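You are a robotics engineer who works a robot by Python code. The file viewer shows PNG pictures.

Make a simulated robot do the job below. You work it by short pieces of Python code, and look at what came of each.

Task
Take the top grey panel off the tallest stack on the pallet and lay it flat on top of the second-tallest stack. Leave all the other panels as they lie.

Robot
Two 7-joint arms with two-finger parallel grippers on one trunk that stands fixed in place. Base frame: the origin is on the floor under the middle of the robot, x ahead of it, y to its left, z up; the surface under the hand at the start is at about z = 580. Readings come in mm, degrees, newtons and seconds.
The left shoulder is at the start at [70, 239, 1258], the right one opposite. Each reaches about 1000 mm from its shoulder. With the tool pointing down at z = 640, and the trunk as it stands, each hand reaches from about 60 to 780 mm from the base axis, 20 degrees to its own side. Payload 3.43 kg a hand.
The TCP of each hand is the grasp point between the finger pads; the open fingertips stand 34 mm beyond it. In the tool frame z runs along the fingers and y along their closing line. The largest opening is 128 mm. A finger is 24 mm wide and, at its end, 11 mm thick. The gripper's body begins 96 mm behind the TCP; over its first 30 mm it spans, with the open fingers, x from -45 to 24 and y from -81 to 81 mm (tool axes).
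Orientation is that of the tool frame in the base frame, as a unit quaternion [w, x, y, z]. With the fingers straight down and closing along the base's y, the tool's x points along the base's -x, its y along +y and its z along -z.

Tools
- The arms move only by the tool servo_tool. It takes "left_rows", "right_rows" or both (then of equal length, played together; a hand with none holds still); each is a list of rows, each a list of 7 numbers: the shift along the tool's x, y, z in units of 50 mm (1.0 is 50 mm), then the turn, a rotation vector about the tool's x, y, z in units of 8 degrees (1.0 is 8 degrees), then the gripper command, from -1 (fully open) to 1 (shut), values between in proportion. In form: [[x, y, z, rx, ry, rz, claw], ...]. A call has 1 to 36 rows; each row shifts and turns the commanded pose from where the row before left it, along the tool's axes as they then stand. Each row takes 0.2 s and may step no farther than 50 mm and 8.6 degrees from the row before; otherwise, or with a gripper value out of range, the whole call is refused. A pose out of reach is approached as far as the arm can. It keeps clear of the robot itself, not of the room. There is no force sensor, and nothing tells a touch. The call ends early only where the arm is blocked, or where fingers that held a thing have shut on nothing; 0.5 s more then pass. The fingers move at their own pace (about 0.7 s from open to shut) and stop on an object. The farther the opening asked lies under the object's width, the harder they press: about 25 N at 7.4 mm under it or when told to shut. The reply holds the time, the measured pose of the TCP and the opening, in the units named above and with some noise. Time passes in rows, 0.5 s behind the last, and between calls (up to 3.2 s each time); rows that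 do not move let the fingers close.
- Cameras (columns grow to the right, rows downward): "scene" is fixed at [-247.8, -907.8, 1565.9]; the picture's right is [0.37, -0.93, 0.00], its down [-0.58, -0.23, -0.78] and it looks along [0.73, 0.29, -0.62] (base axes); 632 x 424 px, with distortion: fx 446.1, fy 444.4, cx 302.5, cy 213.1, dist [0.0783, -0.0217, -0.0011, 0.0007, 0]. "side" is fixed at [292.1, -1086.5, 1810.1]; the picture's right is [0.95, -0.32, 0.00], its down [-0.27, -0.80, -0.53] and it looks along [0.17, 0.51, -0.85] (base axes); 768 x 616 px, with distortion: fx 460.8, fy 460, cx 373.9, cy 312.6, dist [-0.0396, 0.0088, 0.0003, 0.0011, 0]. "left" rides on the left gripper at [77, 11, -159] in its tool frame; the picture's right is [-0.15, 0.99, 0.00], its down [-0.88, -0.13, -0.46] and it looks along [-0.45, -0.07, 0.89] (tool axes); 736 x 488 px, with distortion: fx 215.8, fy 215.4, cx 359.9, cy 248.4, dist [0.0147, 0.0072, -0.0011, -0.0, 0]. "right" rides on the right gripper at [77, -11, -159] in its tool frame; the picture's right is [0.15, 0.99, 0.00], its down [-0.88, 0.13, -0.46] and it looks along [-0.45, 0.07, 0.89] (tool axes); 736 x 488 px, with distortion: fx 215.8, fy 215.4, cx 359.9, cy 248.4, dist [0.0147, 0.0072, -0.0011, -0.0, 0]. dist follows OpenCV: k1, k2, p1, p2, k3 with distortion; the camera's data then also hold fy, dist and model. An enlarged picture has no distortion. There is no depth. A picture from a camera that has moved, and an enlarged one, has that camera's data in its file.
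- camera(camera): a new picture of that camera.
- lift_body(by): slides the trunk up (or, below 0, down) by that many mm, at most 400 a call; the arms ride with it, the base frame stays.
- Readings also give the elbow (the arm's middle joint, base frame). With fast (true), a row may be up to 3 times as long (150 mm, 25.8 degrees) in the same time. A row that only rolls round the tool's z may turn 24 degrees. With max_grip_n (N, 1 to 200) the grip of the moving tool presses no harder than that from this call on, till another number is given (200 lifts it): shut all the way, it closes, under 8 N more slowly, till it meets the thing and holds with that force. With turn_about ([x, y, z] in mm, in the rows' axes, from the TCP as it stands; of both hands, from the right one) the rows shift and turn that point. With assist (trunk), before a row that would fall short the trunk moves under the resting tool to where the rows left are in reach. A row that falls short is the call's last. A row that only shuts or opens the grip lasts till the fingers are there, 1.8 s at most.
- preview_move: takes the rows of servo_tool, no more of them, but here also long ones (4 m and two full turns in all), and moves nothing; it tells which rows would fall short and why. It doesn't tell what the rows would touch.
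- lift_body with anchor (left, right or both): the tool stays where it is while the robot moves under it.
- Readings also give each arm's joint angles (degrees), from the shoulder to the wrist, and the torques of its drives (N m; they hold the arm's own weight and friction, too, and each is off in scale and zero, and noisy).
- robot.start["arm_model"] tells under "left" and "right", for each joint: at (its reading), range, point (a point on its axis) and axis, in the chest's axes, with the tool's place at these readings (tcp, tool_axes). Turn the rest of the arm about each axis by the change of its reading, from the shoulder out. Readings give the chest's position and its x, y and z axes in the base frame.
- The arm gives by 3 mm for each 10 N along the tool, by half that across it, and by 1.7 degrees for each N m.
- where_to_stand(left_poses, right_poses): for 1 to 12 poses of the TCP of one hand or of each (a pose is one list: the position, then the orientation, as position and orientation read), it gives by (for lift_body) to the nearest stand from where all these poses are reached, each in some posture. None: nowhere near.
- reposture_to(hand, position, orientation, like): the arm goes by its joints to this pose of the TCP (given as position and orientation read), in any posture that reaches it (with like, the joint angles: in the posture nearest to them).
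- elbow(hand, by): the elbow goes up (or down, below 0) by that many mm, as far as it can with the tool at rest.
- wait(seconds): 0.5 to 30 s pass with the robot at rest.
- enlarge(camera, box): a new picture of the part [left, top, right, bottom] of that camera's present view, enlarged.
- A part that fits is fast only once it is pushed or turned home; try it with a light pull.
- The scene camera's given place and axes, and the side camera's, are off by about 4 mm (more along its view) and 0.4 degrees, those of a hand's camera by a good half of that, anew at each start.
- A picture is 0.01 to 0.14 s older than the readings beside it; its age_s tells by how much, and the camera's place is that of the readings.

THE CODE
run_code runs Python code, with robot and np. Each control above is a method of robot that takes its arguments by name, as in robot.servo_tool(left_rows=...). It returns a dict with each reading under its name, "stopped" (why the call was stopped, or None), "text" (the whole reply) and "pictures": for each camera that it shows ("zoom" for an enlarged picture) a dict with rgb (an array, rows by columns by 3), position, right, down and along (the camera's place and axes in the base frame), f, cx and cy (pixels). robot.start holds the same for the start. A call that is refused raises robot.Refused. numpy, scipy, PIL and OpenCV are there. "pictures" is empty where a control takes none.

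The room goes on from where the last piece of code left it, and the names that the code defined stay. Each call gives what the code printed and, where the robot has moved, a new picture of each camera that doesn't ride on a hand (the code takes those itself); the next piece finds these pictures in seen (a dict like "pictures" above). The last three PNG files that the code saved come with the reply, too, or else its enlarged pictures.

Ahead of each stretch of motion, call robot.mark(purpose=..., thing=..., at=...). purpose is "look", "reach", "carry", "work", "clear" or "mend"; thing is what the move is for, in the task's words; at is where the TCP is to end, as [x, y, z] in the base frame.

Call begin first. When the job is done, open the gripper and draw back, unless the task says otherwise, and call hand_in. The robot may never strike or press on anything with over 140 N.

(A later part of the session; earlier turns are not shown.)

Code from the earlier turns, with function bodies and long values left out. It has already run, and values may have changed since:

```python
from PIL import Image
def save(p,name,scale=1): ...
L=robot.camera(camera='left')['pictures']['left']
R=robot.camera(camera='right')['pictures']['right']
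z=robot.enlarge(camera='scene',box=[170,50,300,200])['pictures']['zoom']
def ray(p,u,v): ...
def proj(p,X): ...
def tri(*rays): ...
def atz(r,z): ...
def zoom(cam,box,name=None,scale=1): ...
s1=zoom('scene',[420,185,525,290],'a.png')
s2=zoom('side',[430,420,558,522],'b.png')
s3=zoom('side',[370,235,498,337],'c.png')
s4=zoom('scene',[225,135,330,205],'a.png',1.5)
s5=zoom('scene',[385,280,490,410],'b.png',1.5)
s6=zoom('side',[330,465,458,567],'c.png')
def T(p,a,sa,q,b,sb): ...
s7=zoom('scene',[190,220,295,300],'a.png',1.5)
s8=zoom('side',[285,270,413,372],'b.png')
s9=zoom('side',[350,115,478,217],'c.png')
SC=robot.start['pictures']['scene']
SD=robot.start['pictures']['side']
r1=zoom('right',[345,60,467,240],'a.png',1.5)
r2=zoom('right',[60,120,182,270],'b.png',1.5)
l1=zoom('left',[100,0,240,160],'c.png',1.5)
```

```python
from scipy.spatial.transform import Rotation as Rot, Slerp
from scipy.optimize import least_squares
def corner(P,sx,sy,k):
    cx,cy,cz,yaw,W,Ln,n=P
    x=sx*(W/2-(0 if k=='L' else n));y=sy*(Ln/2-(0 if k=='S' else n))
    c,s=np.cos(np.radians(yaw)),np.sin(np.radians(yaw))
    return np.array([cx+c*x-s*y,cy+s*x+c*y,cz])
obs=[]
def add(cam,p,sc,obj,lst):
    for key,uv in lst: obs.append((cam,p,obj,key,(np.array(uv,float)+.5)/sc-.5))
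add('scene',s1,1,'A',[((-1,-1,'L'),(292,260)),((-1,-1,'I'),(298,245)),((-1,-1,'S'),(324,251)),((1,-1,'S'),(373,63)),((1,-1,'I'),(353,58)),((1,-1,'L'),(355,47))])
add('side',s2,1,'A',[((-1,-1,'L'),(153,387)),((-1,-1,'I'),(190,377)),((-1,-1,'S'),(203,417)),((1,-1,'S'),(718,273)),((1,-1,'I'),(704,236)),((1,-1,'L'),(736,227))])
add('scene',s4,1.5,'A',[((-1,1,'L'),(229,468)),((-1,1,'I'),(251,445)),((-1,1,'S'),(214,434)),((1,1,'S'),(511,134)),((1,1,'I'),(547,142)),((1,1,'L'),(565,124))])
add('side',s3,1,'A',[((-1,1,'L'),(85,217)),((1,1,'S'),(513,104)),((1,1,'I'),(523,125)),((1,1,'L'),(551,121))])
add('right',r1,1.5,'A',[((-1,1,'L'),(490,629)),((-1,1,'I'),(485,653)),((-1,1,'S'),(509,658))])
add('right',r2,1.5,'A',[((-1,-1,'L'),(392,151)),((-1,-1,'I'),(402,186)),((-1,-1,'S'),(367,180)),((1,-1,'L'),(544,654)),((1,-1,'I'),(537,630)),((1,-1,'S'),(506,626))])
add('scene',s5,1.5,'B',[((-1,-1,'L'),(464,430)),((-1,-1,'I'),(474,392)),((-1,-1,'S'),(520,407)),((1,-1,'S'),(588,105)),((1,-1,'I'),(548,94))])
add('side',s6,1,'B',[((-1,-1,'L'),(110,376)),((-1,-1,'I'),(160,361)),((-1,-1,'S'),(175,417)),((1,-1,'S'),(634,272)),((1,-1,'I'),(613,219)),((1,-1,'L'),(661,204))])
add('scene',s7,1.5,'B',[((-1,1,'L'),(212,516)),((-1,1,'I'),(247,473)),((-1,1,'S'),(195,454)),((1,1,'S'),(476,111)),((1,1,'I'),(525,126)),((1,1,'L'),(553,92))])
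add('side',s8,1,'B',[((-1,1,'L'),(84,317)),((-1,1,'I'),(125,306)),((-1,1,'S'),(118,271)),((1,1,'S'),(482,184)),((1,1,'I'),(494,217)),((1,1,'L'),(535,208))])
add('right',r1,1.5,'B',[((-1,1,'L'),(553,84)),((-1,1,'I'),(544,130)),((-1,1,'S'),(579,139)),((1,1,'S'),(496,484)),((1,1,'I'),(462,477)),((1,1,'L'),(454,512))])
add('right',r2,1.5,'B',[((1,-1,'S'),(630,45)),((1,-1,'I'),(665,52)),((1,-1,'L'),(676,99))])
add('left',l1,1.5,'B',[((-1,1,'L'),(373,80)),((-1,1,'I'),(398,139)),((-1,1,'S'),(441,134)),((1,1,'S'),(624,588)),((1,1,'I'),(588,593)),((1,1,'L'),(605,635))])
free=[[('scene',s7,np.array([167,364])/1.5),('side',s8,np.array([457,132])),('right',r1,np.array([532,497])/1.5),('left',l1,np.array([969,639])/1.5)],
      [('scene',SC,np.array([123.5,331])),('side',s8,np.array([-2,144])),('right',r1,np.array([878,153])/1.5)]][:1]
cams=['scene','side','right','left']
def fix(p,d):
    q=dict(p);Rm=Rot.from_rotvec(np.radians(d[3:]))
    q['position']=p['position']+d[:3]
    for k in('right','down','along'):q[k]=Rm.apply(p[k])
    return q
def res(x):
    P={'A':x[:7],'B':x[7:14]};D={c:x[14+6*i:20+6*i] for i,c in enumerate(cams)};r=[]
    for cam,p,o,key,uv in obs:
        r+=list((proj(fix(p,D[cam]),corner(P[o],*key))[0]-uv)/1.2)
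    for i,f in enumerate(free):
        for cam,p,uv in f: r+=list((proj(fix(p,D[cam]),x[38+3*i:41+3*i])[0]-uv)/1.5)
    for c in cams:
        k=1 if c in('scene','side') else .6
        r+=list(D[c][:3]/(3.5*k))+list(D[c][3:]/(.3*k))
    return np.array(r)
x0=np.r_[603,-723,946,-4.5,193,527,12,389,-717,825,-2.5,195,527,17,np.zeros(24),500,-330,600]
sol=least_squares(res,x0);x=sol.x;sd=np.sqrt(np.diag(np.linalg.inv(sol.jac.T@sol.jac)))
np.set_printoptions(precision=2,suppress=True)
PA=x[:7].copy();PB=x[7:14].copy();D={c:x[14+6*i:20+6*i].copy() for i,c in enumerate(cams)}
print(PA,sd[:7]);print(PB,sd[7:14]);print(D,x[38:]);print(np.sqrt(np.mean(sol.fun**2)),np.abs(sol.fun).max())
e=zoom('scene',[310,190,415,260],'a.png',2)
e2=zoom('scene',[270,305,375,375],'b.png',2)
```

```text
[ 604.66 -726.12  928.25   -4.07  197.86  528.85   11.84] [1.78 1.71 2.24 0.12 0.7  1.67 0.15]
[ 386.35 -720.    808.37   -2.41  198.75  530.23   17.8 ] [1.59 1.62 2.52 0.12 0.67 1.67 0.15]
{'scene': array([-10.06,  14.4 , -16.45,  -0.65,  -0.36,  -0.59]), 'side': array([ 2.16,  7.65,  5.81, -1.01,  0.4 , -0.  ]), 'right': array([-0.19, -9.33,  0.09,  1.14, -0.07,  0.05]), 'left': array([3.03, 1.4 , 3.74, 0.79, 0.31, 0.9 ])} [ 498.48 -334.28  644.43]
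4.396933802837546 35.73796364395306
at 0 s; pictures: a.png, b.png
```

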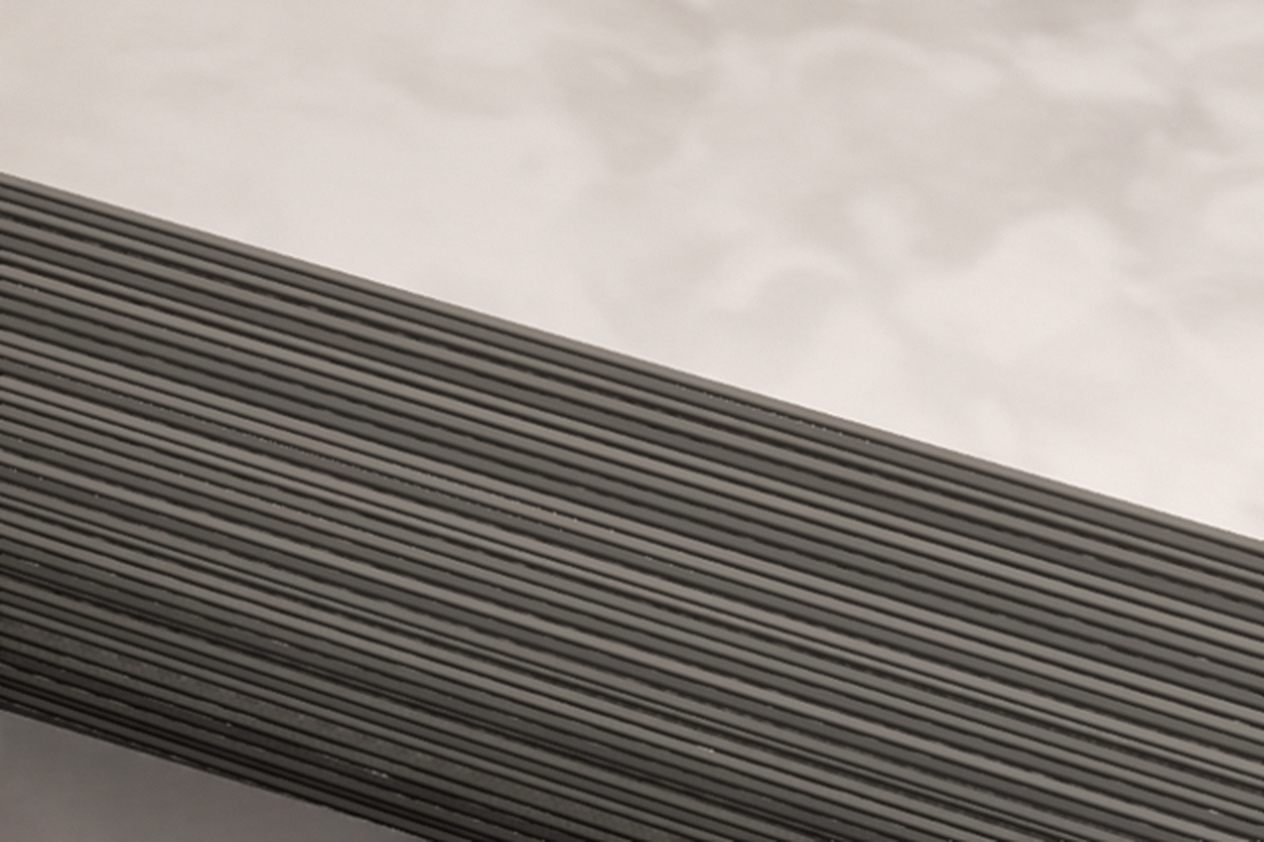

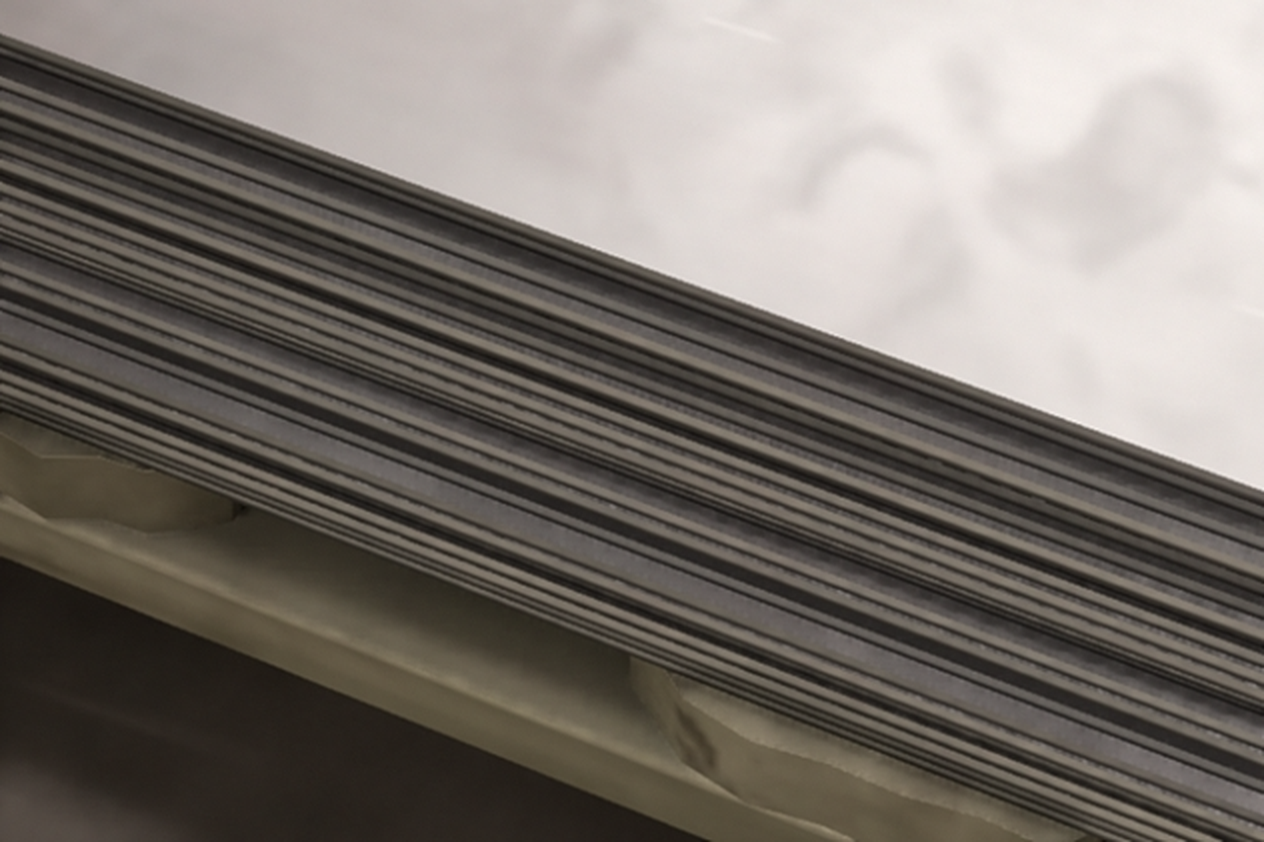

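```python
free=[]
sol=least_squares(res,x0[:38],loss='soft_l1');x=sol.x;sd=np.sqrt(np.diag(np.linalg.inv(sol.jac.T@sol.jac)))
PA=x[:7].copy();PB=x[7:14].copy();D={c:x[14+6*i:20+6*i].copy() for i,c in enumerate(cams)}
print(PA,sd[:7]);print(PB,sd[7:14]);print(D);print(np.sqrt(np.mean(sol.fun**2)),np.abs(sol.fun).max())
for i,o in enumerate(obs):
    r=sol.fun[2*i:2*i+2]
    if np.abs(r).max()>2: print(o[0],o[2],o[3],r)
m=(corner(PA,-1,1,'L')+corner(PA,-1,-1,'L'))/2
print(proj(fix(e,D['scene']),[m,m-[0,0,30]])*2)
```

```text
[ 600.12 -724.17  935.58   -4.1   195.91  527.52   11.75] [2.03 1.9  2.66 0.15 0.83 1.95 0.18]
[ 383.31 -718.66  818.83   -2.36  195.88  527.64   17.71] [1.92 1.77 2.98 0.15 0.78 1.94 0.17]
{'scene': array([ 3.89, -0.78, -1.03,  0.03,  0.61,  0.1 ]), 'side': array([-2.56, -0.94,  1.34, -0.27,  0.19,  0.13]), 'right': array([-1.03,  0.69, -1.29,  0.04,  0.11, -0.2 ]), 'left': array([ 0.78, -0.06,  1.14, -0.05,  0.02,  0.09])}
0.7047876348017758 5.159890293646707
scene A (-1, -1, 'S') [-2.19  0.43]
side B (1, -1, 'S') [-3.02  0.29]
right B (1, -1, 'S') [-5.16 -0.44]
[[463.18 305.87]
 [453.6  428.82]]
at 0 s; pictures: none, as the robot has not moved
```

```python
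def q2R(q): return Rot.from_quat([q[1],q[2],q[3],q[0]])
def R2q(Rm): q=Rm.as_quat();return [q[3],q[0],q[1],q[2]]
def Rz(a): return Rot.from_euler('z',a,degrees=True)
def Ry(a): return Rot.from_euler('y',a,degrees=True)
DOWN=q2R([0,0,1,0])
def ori(yaw,tilt,roll): return Rz(yaw)*Ry(-tilt)*DOWN*Rz(roll)
def claw(w): return float(np.clip(1-2*w/128,-1,1))
def to_rows(start,poses):
    p,Rm=start;rows=[]
    for p2,R2,g in poses:
        rows.append([*map(float,Rm.inv().apply(np.array(p2)-p)/50),*map(float,np.degrees((Rm.inv()*R2).as_rotvec())/8),float(g)])
        p,Rm=np.array(p2,float),R2
    return rows
def fr(P):
    a=np.radians(P[3]);return np.array(P[:3]),np.array([np.cos(a),np.sin(a),0]),np.array([-np.sin(a),np.cos(a),0])
cA,uA,vA=fr(PA);cB,uB,vB=fr(PB);Z=np.array([0,0,1.])
cmd=(np.array(robot.start['right_position']),q2R(robot.start['right_orientation']))
for roll in (90,-90):
    Rd=ori(PA[3],20,0);Rg=ori(PA[3],90,roll);Rp=ori(PB[3],90,roll)
    print(roll,Rg.as_matrix())
    p1=cA+uA*10+Z*36
    ps=[(p1,Rd,-1),(p1-72*uA,Rd,-1),(p1-130*uA+Z*60,ori(PA[3],45,roll*.4),0),(cA-uA*230,Rg,0),(cA-uA*142,Rg,0),(cA-uA*142+Z*20,Rg,1),(cB-uB*142+Z*130,Rp,1),(cB-uB*142+Z*2,Rp,1),(cB-uB*215+Z*2,Rp,1),(cB-uB*132+Z*15,Rp,1)]
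    r=robot.preview_move(right_rows=to_rows(cmd,ps));print(r['text'])
g=e['rgb'].astype(float).mean(2)
pts=proj(fix(e,D['scene']),[m-[0,0,t] for t in np.arange(-3,60,.25)])
from scipy.ndimage import map_coordinates
from scipy.signal import find_peaks
pr=map_coordinates(g,[pts[:,1],pts[:,0]],order=1);print(np.arange(-3,60,.25)[find_peaks(-pr,prominence=12)[0]])
```

```text
90 [[ 0.07  0.    1.  ]
 [ 1.    0.   -0.07]
 [-0.    1.   -0.  ]]
every row is in reach
-90 [[-0.07 -0.    1.  ]
 [-1.    0.   -0.07]
 [-0.   -1.   -0.  ]]
right hand would fall short: row 8, 9, 10 (row 8: joint 7 at its end (1 is at the shoulder); short by 39.0 mm and 0.0 degrees; another posture of the arm reaches the last pose; with assist the robot looks for a place from which the rows are in reach)
[ 3.25  6.75 10.5  14.5  18.5  22.   26.25 30.25 34.25 38.25 42.25 46.25
 50.   54.5  57.75]
at 0 s; pictures: scene, side
```

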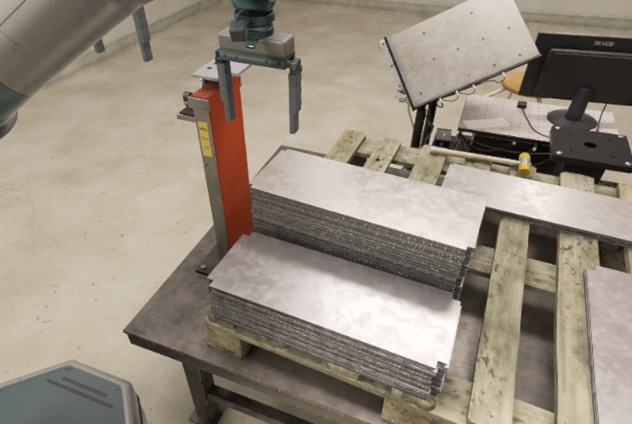

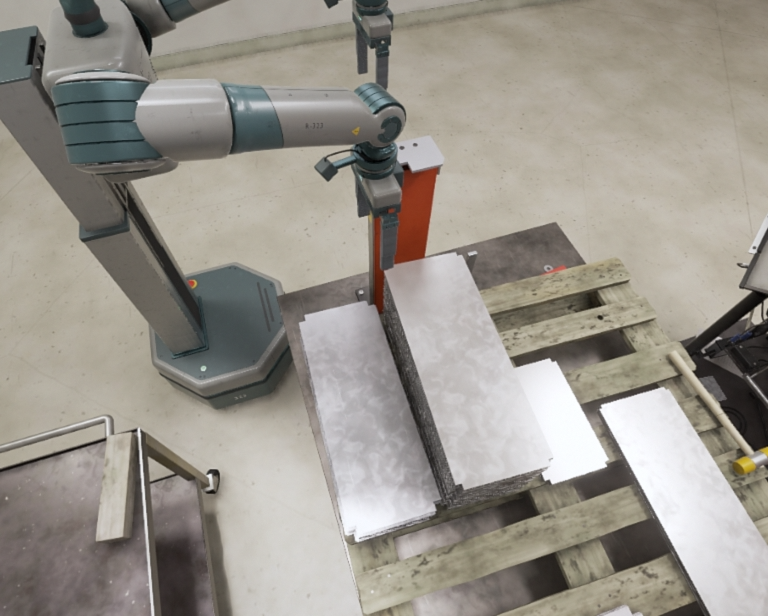

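```python
from scipy.interpolate import PchipInterpolator
log=[]
def plan(wps,vmax=42,wmax=7.8,ramp=.25,nmin=1):
    # wps: list of [x,y,z,yaw,tilt,roll,width]
    W=np.array(wps,float)
    seg=[max(np.linalg.norm(b[:3]-a[:3])/vmax,np.degrees((ori(*a[3:6]).inv()*ori(*b[3:6])).magnitude())/wmax,1e-3) for a,b in zip(W[:-1],W[1:])]
    t=np.r_[0,np.cumsum(seg)];f=PchipInterpolator(t,W)
    tt=np.linspace(0,t[-1],400);Q=f(tt)
    ds=[max(np.linalg.norm(b[:3]-a[:3])/vmax,np.degrees((ori(*a[3:6]).inv()*ori(*b[3:6])).magnitude())/wmax,1e-7) for a,b in zip(Q[:-1],Q[1:])]
    s=np.r_[0,np.cumsum(ds)]
    n=max(nmin,int(np.ceil(s[-1]))) 
    while True:
        k=np.arange(n)+.5;v=np.minimum(1,np.minimum(k,n-k)/2.0+.1)
        if v.sum()>=s[-1]: break
        n+=1
    sk=np.cumsum(v)/v.sum()*s[-1]
    return f(np.interp(sk,s,tt))
state=np.r_[cmd[0],0,0,0,128]
def poses_of(Q): return [(q[:3],ori(*q[3:6]),claw(q[6])) for q in Q]
def show(r):
    p=np.array(r['right_position']);Rm=q2R(r['right_orientation'])
    print('t',r['clock'],'stopped',r['stopped'],'pos',p,'err',p-cmd[0],'rot err',np.degrees((Rm*cmd[1].inv()).as_rotvec()),'w',r['right_width'])
    print(' q',r['right_joint angles'],'tau',r['right_joint torques'],'elbow',r['right_elbow'],'chest',r['chest position'])
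def run(Q,**kw):
    global cmd,state
    ps=poses_of(Q)
    r=robot.servo_tool(right_rows=to_rows(cmd,ps),**kw)
    cmd=(np.array(ps[-1][0]),ps[-1][1]);state=np.array(Q[-1]);log.append(r);show(r);return r
p1=cA+uA*12+Z*(36+12)
Q=plan([state,np.r_[p1+[-15,18,60],PA[3],17,0,128],np.r_[p1,PA[3],20,0,128]])
print(Q)
robot.mark(purpose='reach',thing='top grey panel of the tallest stack',at=[float(a) for a in p1-Z*15])
r=run(Q)
R2=robot.camera(camera='right')['pictures']['right'];save(R2,'a.png',1.6)
```

```text
[[ 484.96 -544.3  1165.96   -0.31    0.91    0.    128.  ]
 [ 502.17 -570.41 1158.99   -1.05    3.13    0.    128.  ]
 [ 521.94 -600.18 1147.01   -1.89    5.74    0.    128.  ]
 [ 540.93 -628.43 1130.84   -2.65    8.33    0.    128.  ]
 [ 558.87 -654.63 1110.54   -3.29   10.88    0.    128.  ]
 [ 575.47 -678.19 1086.27   -3.78   13.38    0.    128.  ]
 [ 590.47 -698.53 1058.32   -4.06   15.83    0.    128.  ]
 [ 602.86 -714.23 1026.49   -4.1    18.08    0.    128.  ]
 [ 609.75 -722.46  996.31   -4.1    19.47    0.    128.  ]
 [ 612.09 -725.03  983.58   -4.1    20.      0.    128.  ]]
t 3.4 stopped None pos [ 608.4 -723.1  985.8] err [-3.69  1.93  2.22] rot err [ 0.08  0.05 -0.31] w 128.2
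 q [-49.6, 113.7, 16.7, 72.4, 121.0, -43.0, -8.4] tau [15.36, 15.48, 8.2, -3.28, -0.31, -0.05, 0.26] elbow [228.4, -625.8, 1351.1] chest [5.1, -3.1, 1257.9]
at 3 s; pictures: scene, side, a.png
```

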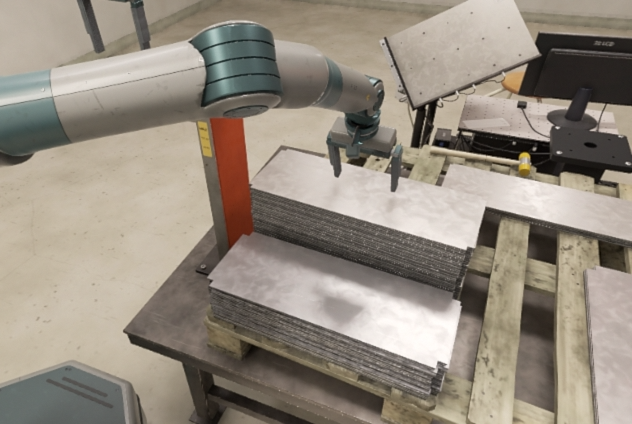

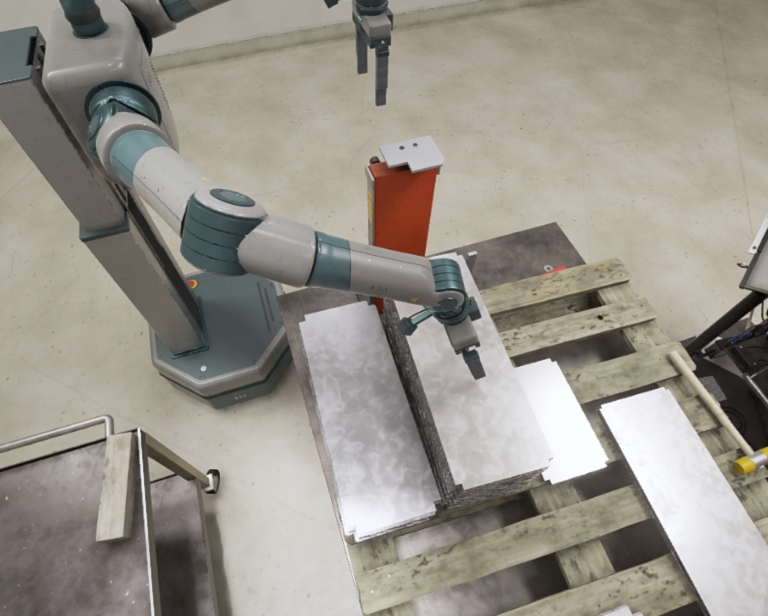

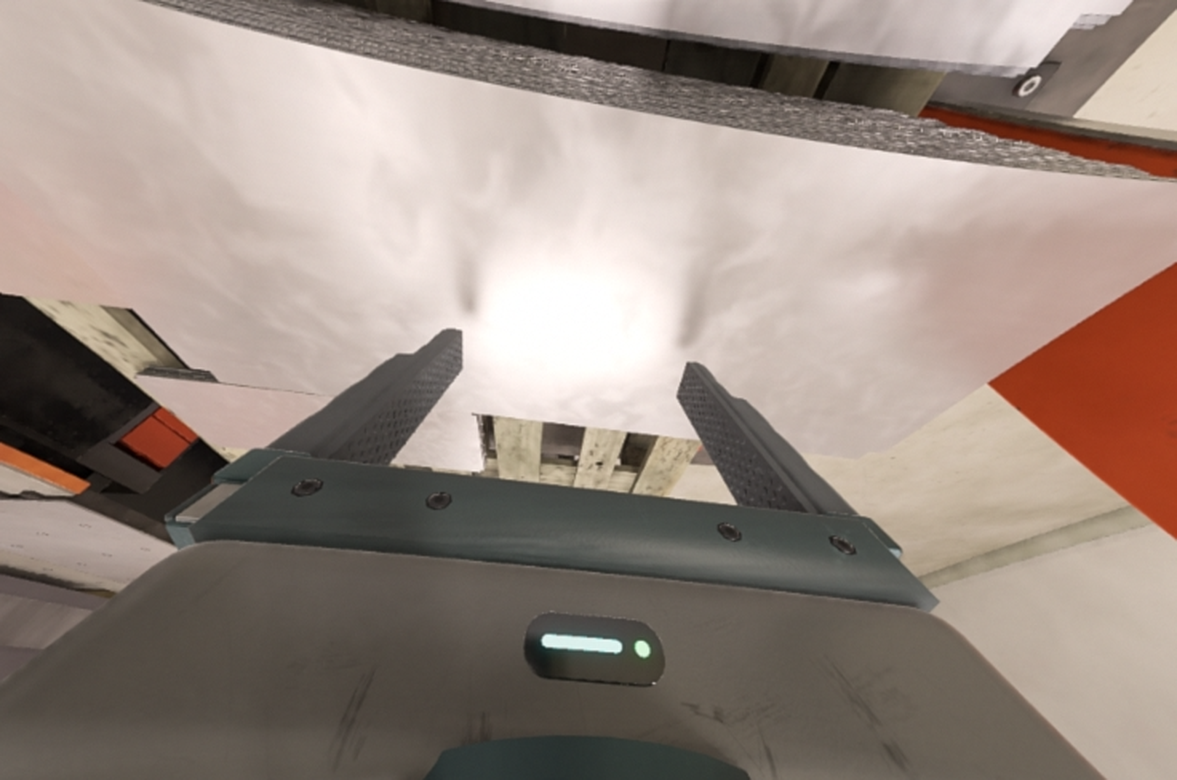

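```python
rr=robot.camera(camera='right');print(rr['text']);R2=rr['pictures']['right']
def tcp_from_cam(p):
    Ct=np.array([R0c['right'],R0c['down'],R0c['along']]).T
    Rm=Rot.from_matrix(np.array([p['right'],p['down'],p['along']]).T@np.linalg.inv(Ct))
    return p['position']-Rm.apply(R0c['position']),Rm
S0=robot.start['pictures']['right'];Rs=q2R(robot.start['right_orientation'])
R0c={k:Rs.inv().apply(S0[k]) for k in('right','down','along')};R0c['position']=Rs.inv().apply(S0['position']-np.array(robot.start['right_position']))
print(R0c,tcp_from_cam(R2)[0])
h1=zoom('right',[250,20,500,300],'a.png',1.5)
h2=zoom('scene',[315,140,420,210],'b.png',1.5)
h3=zoom('side',[410,310,538,412],'c.png',1.3)
for zz in (930,935,940):
    n=atz(ray(R2,600/1.6,105/1.6),zz);f=atz(ray(R2,600/1.6,428/1.6),zz);print(zz,(n-cA)@uA,(f-cA)@uA,(f-n)@uA)
```

```text
taken
{'right': array([0.15, 0.99, 0.  ]), 'down': array([-0.88,  0.13, -0.46]), 'along': array([-0.45,  0.07,  0.89]), 'position': array([  76.14,  -10.33, -159.37])} [ 608.63 -724.38  985.53]
930 -95.6952277066624 106.95778002079581 202.65300772745817
935 -96.29194251425496 100.72241725194941 197.01435976620436
940 -96.88865732184752 94.48705448310325 191.37571180495078
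at 3 s; pictures: a.png, b.png, c.png
```

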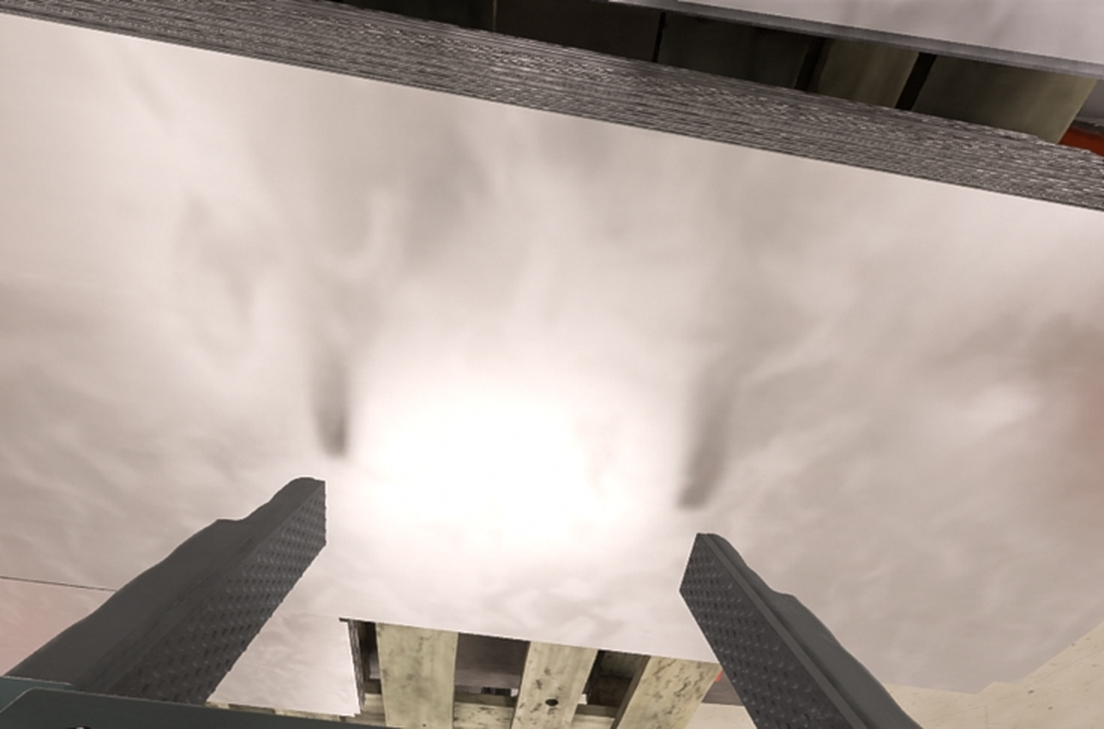

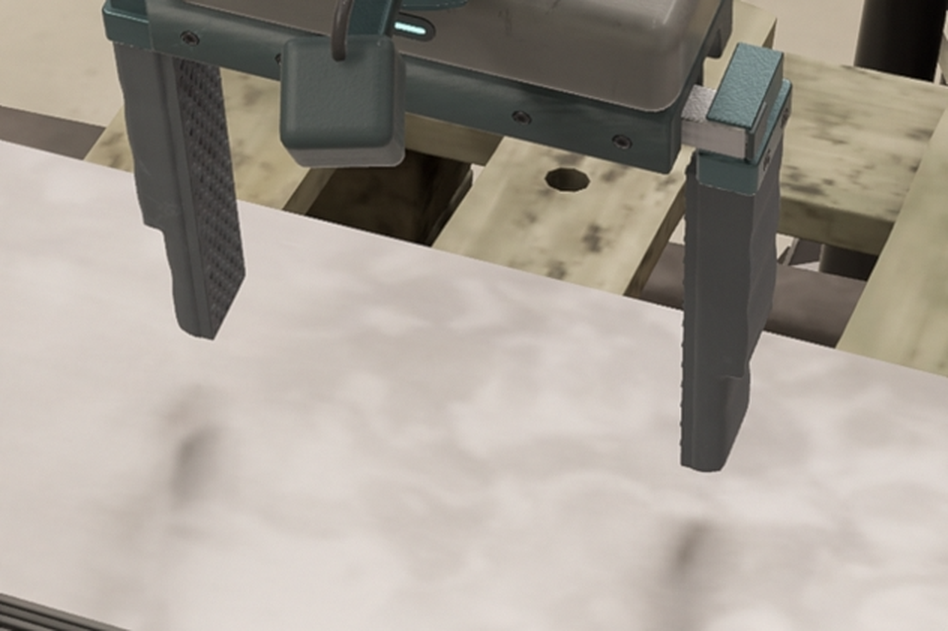

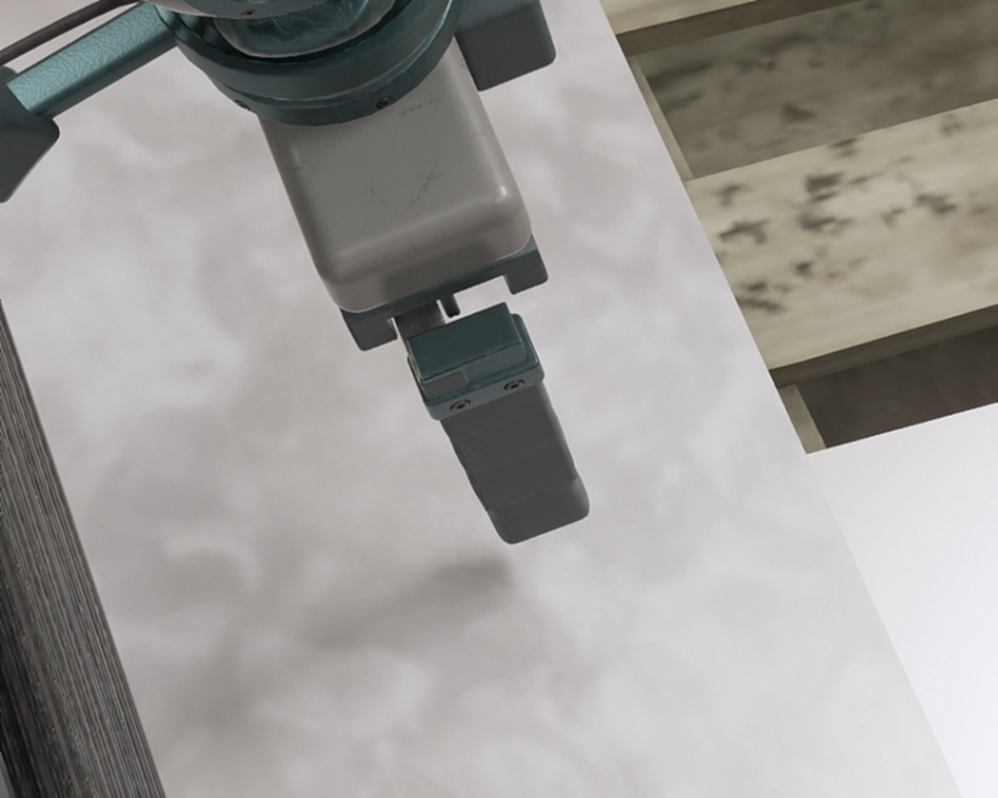

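```python
def rel(dp=(0,0,0),w=None,base=None,**k):
    s=(state if base is None else base).copy();s[:3]+=np.array(dp,float)
    if w is not None:s[6]=w
    for i,nm in enumerate(('yaw','tilt','roll')):
        if nm in k:s[3+i]=k[nm]
    return s
AM=robot.start['arm_model']['right']
def fk(q):
    Rm=Rot.identity();t=np.zeros(3);ax=[];pt=[]
    for i in range(7):
        a=Rm.apply(AM['axis'][i]);p=Rm.apply(AM['point'][i])+t;ax.append(a);pt.append(p)
        Ri=Rot.from_rotvec(a/np.linalg.norm(a)*np.radians(q[i]-AM['at'][i]))
        Rm=Ri*Rm;t=Ri.apply(t-p)+p
    return np.array(ax),np.array(pt),Rm.apply(AM['tcp'])+t
def force(r0,r1):
    ax,pt,tcp=fk(r1['right_joint angles']);J=np.cross(ax,tcp-pt)/1000
    return np.linalg.lstsq(J,-(np.array(r1['right_joint torques'])-np.array(r0['right_joint torques'])),rcond=None)[0]
Q=plan([state,rel((0,0,-18))],vmax=7)
r=run(Q);print(len(Q),force(log[0],r))
h2=zoom('scene',[315,150,420,220],'b.png',1.5)
```

```text
t 4.9 stopped None pos [ 611.2 -722.9  967.2] err [-0.89  2.13  1.62] rot err [ 0.08  0.05 -0.31] w 128.2
 q [-52.9, 113.9, 18.0, 71.5, 121.9, -41.2, -9.1] tau [14.63, 13.17, 7.7, -2.55, -0.17, -0.08, 0.28] elbow [236.7, -627.0, 1343.7] chest [5.0, -3.0, 1257.9]
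5 [ 3.19 -0.34  0.1 ]
at 5 s; pictures: scene, side, b.png
```

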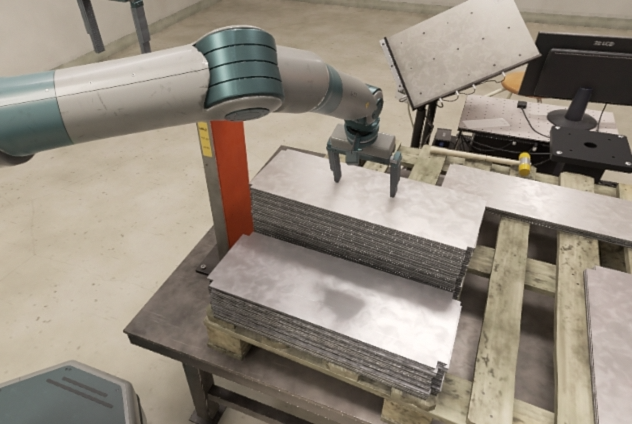

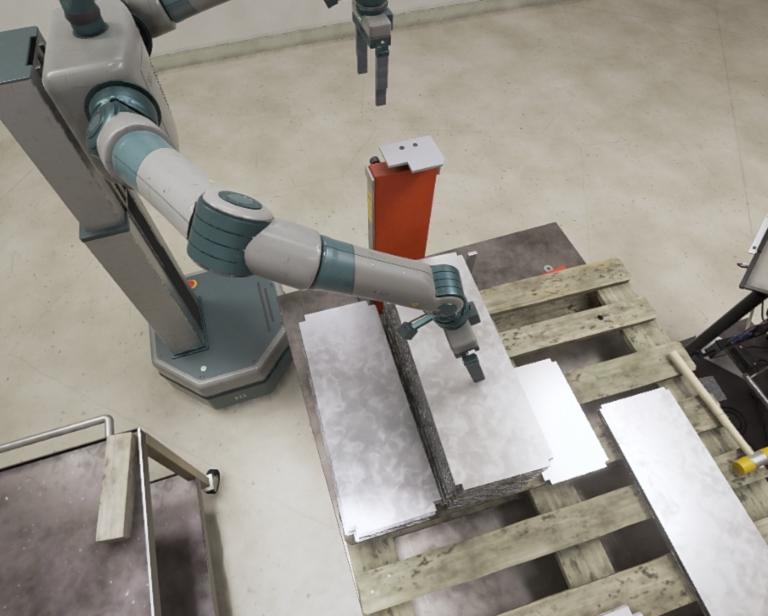

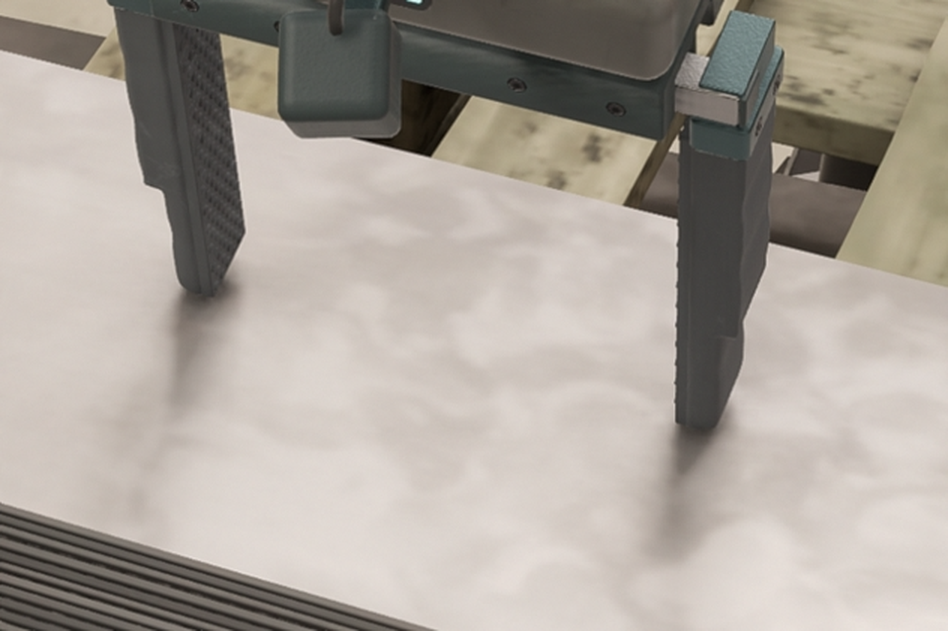

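```python
h4=zoom('right',[250,20,500,300],'a.png',1.5)
h5=zoom('right',[260,170,460,270],'b.png',1.5)
h6=zoom('side',[410,310,538,412],'c.png',1.3)
for i in range(4): print(tcp_from_cam(robot.camera(camera='right')['pictures']['right'])[0])
ax,pt,tcp=fk(r['right_joint angles']);print(np.cross(ax,tcp-pt)/1000)
```

```text
[ 609.65 -723.96  969.66]
[ 609.65 -723.96  969.66]
[ 609.65 -723.96  969.66]
[ 609.65 -723.96  969.66]
[[ 0.28  0.    0.54]
 [ 0.38  0.26  0.29]
 [ 0.38  0.22  0.34]
 [-0.07  0.47 -0.19]
 [ 0.03  0.15  0.01]
 [ 0.21 -0.05  0.08]
 [-0.   -0.   -0.  ]]
at 5 s; pictures: a.png, b.png, c.png
```

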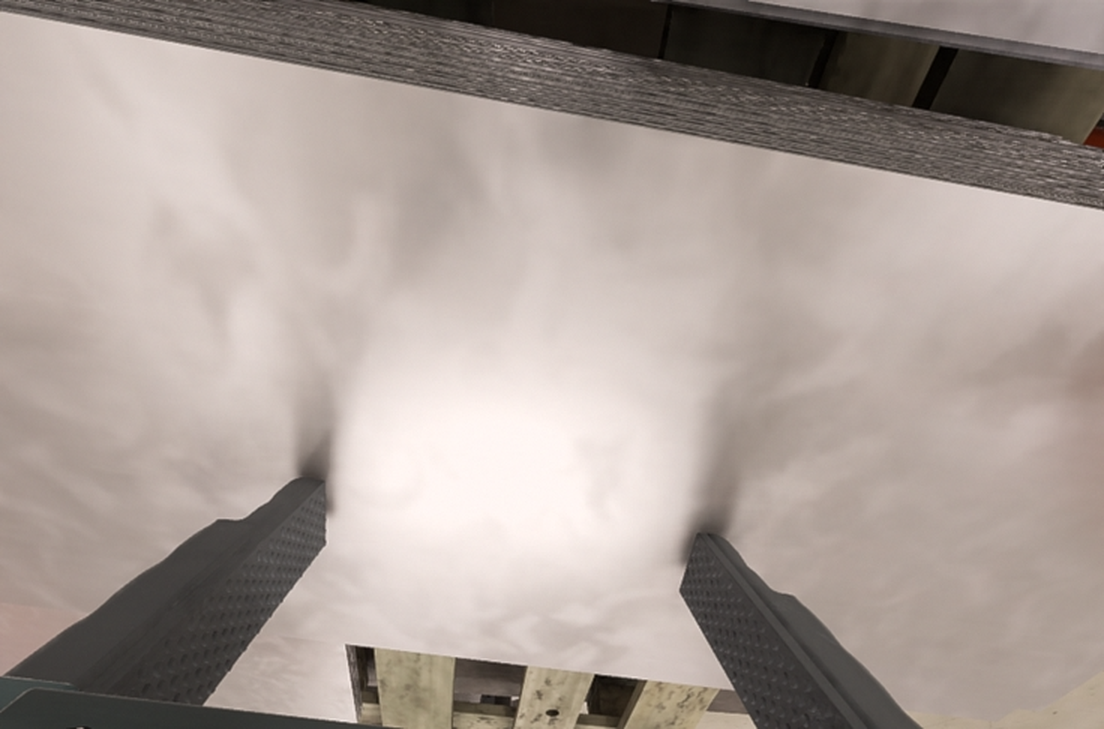

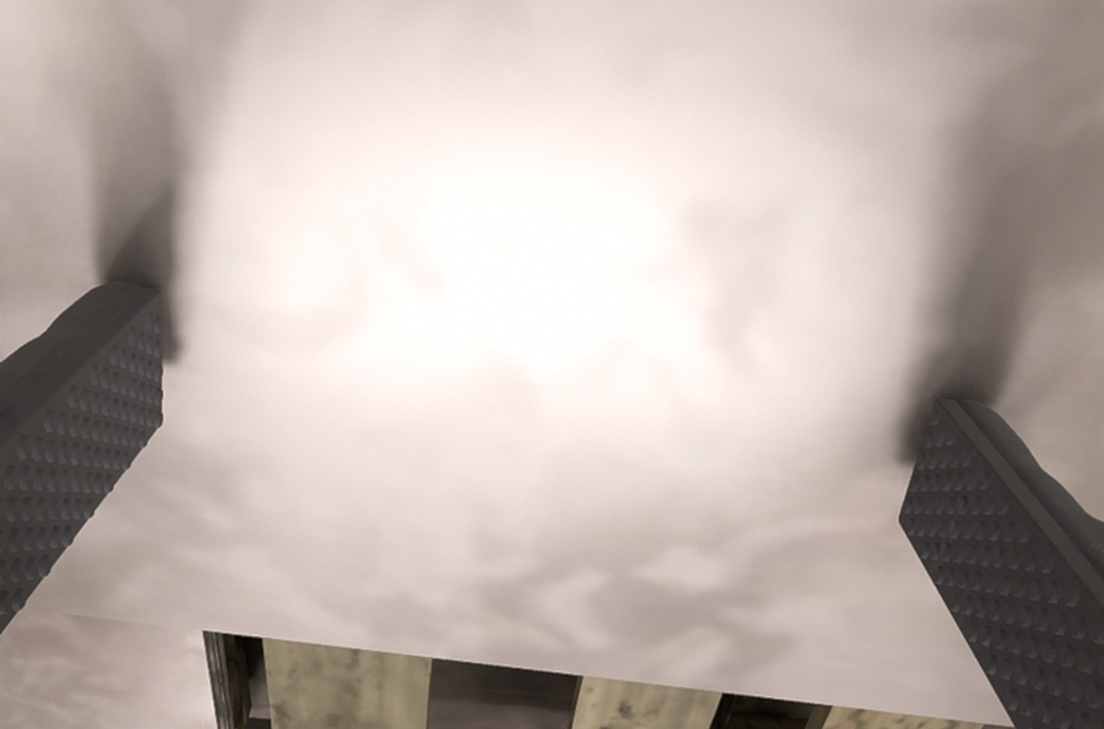

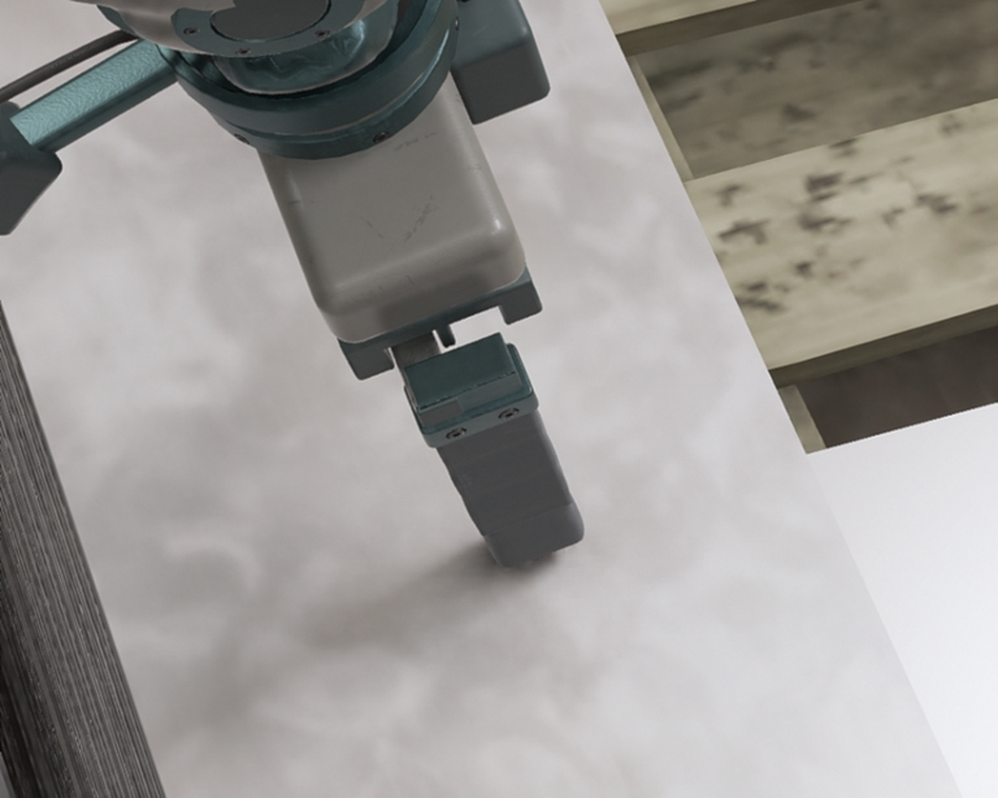

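```python
s_touch=state.copy()
robot.mark(purpose='work',thing='top grey panel of the tallest stack',at=[float(a) for a in state[:3]-72*uA])
a=rel((0,0,-2.5))
Q=np.vstack([a,plan([a,rel(-30*uA,base=a)],vmax=9)])
r=run(Q);print(len(Q),force(log[0],r))
d1=zoom('side',[430,420,558,522],'a.png');d2=zoom('side',[360,235,488,337],'b.png');d3=zoom('scene',[420,185,525,290],'c.png',1.5)
```

```text
t 6.5 stopped None pos [ 584.2 -720.7  968.8] err [2.03 2.19 5.72] rot err [-0.08 -0.28 -0.1 ] w 128.2
 q [-45.3, 111.1, 11.6, 77.4, 117.6, -39.7, -6.1] tau [8.78, 14.31, 5.21, -1.44, -0.21, -1.31, 0.17] elbow [205.9, -636.5, 1345.9] chest [5.1, -2.7, 1258.4]
6 [-5.03 -0.69 13.76]
at 7 s; pictures: scene, side, a.png, b.png, c.png
```

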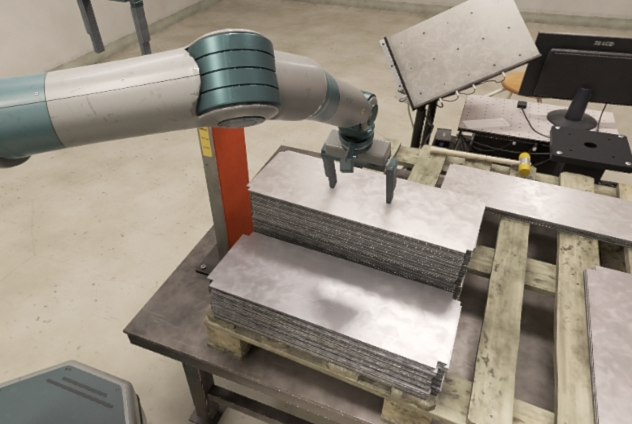

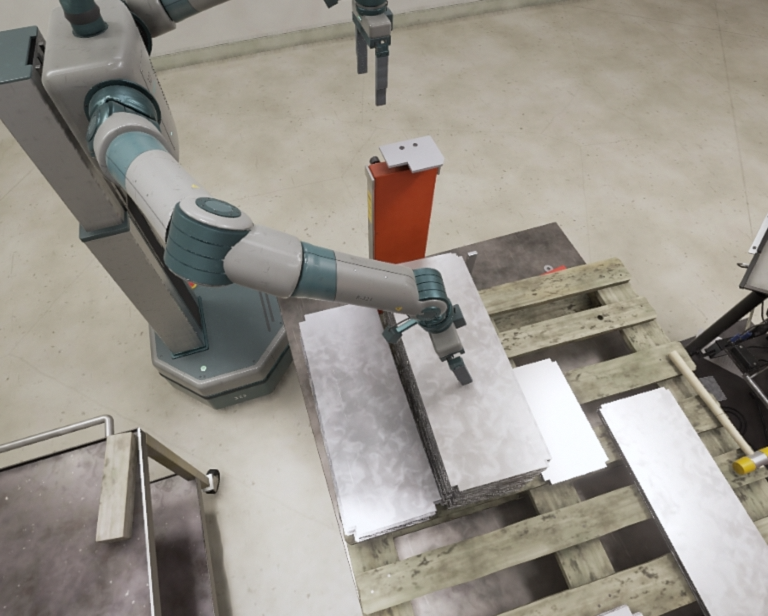

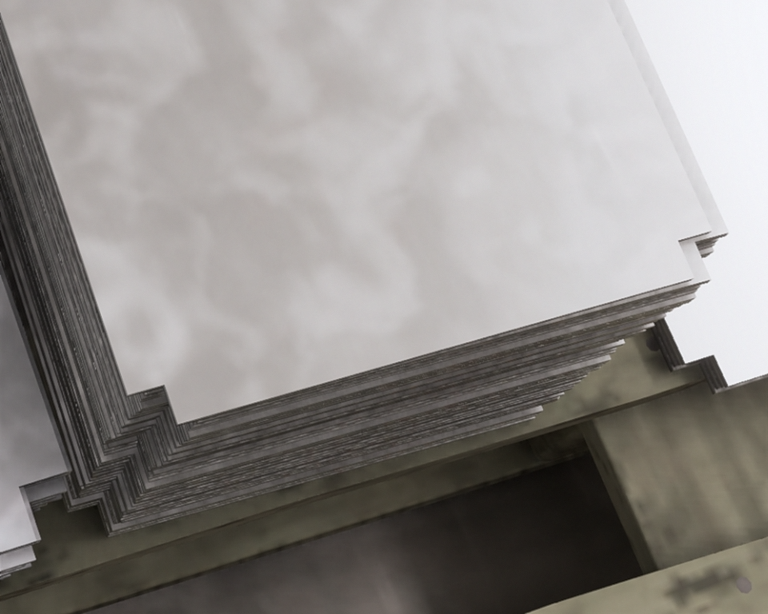

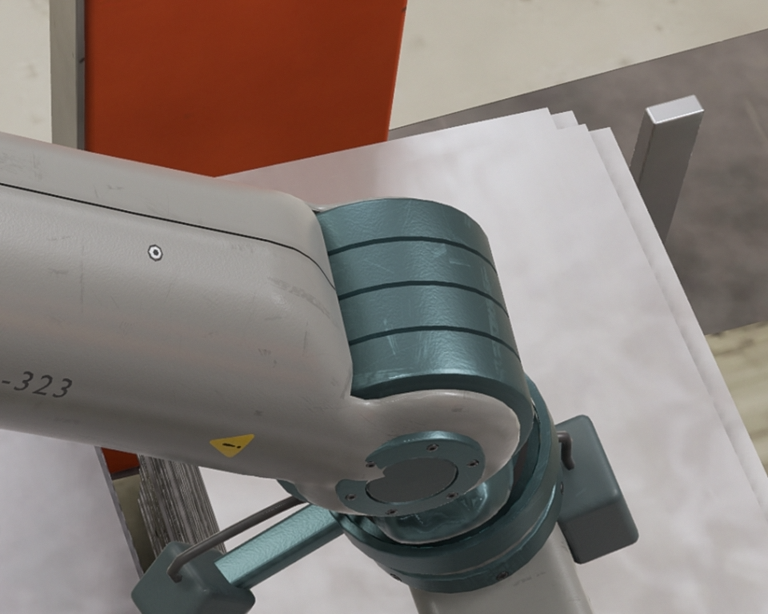

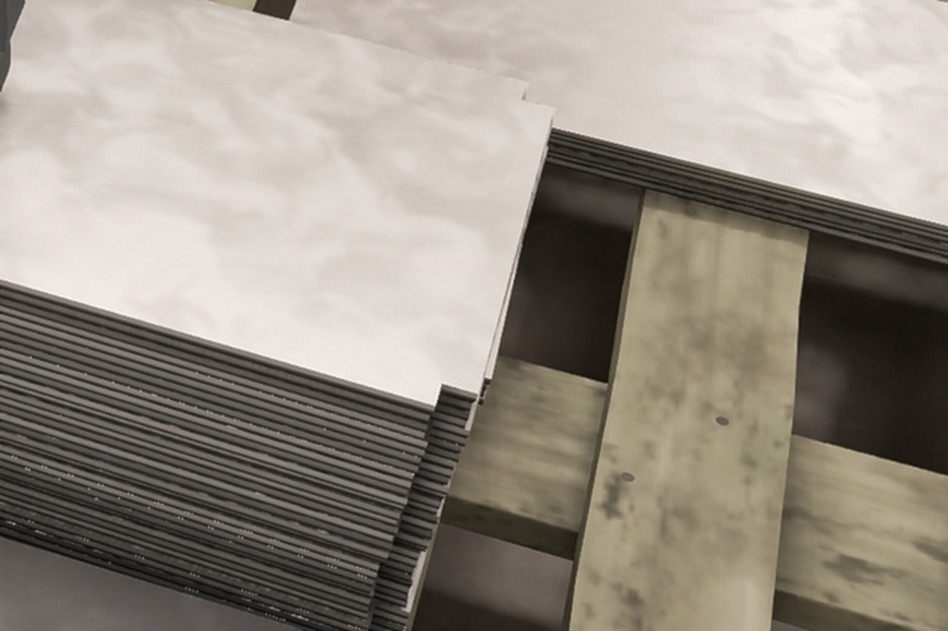

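```python
def crop(p,box,k):return np.array(Image.fromarray(p['rgb']).crop(box).resize(((box[2]-box[0])*k,(box[3]-box[1])*k),Image.BICUBIC))
Image.fromarray(np.vstack([np.hstack([crop(s2,(660,210,760,310),6),crop(d1,(660,210,760,310),6)]),np.hstack([crop(s2,(115,365,215,465),6),crop(d1,(115,365,215,465),6)])])).save('a.png')
d4=zoom('scene',[225,135,330,205])
Image.fromarray(np.vstack([np.hstack([crop(s1,(250,230,350,330),6),crop(d3,(250,230,350,330),6)]),np.hstack([crop(s4,(115,275,215,375),6),crop(d4,(115,275,215,375),6)])])).save('b.png')
h7=zoom('right',[250,20,500,300],'c.png',1.5)
def loc(X,c=cA,u=uA,v=vA): return np.array([(X-c)@u,(X-c)@v,X[2]])
for uv in [(736,227),(712,232)]:print(loc(atz(ray(fix(d1,D['side']),*uv),935.6)))
```

```text
[  97.74 -251.91  935.6 ]
[  89.66 -251.45  935.6 ]
at 7 s; pictures: a.png, b.png, c.png
```

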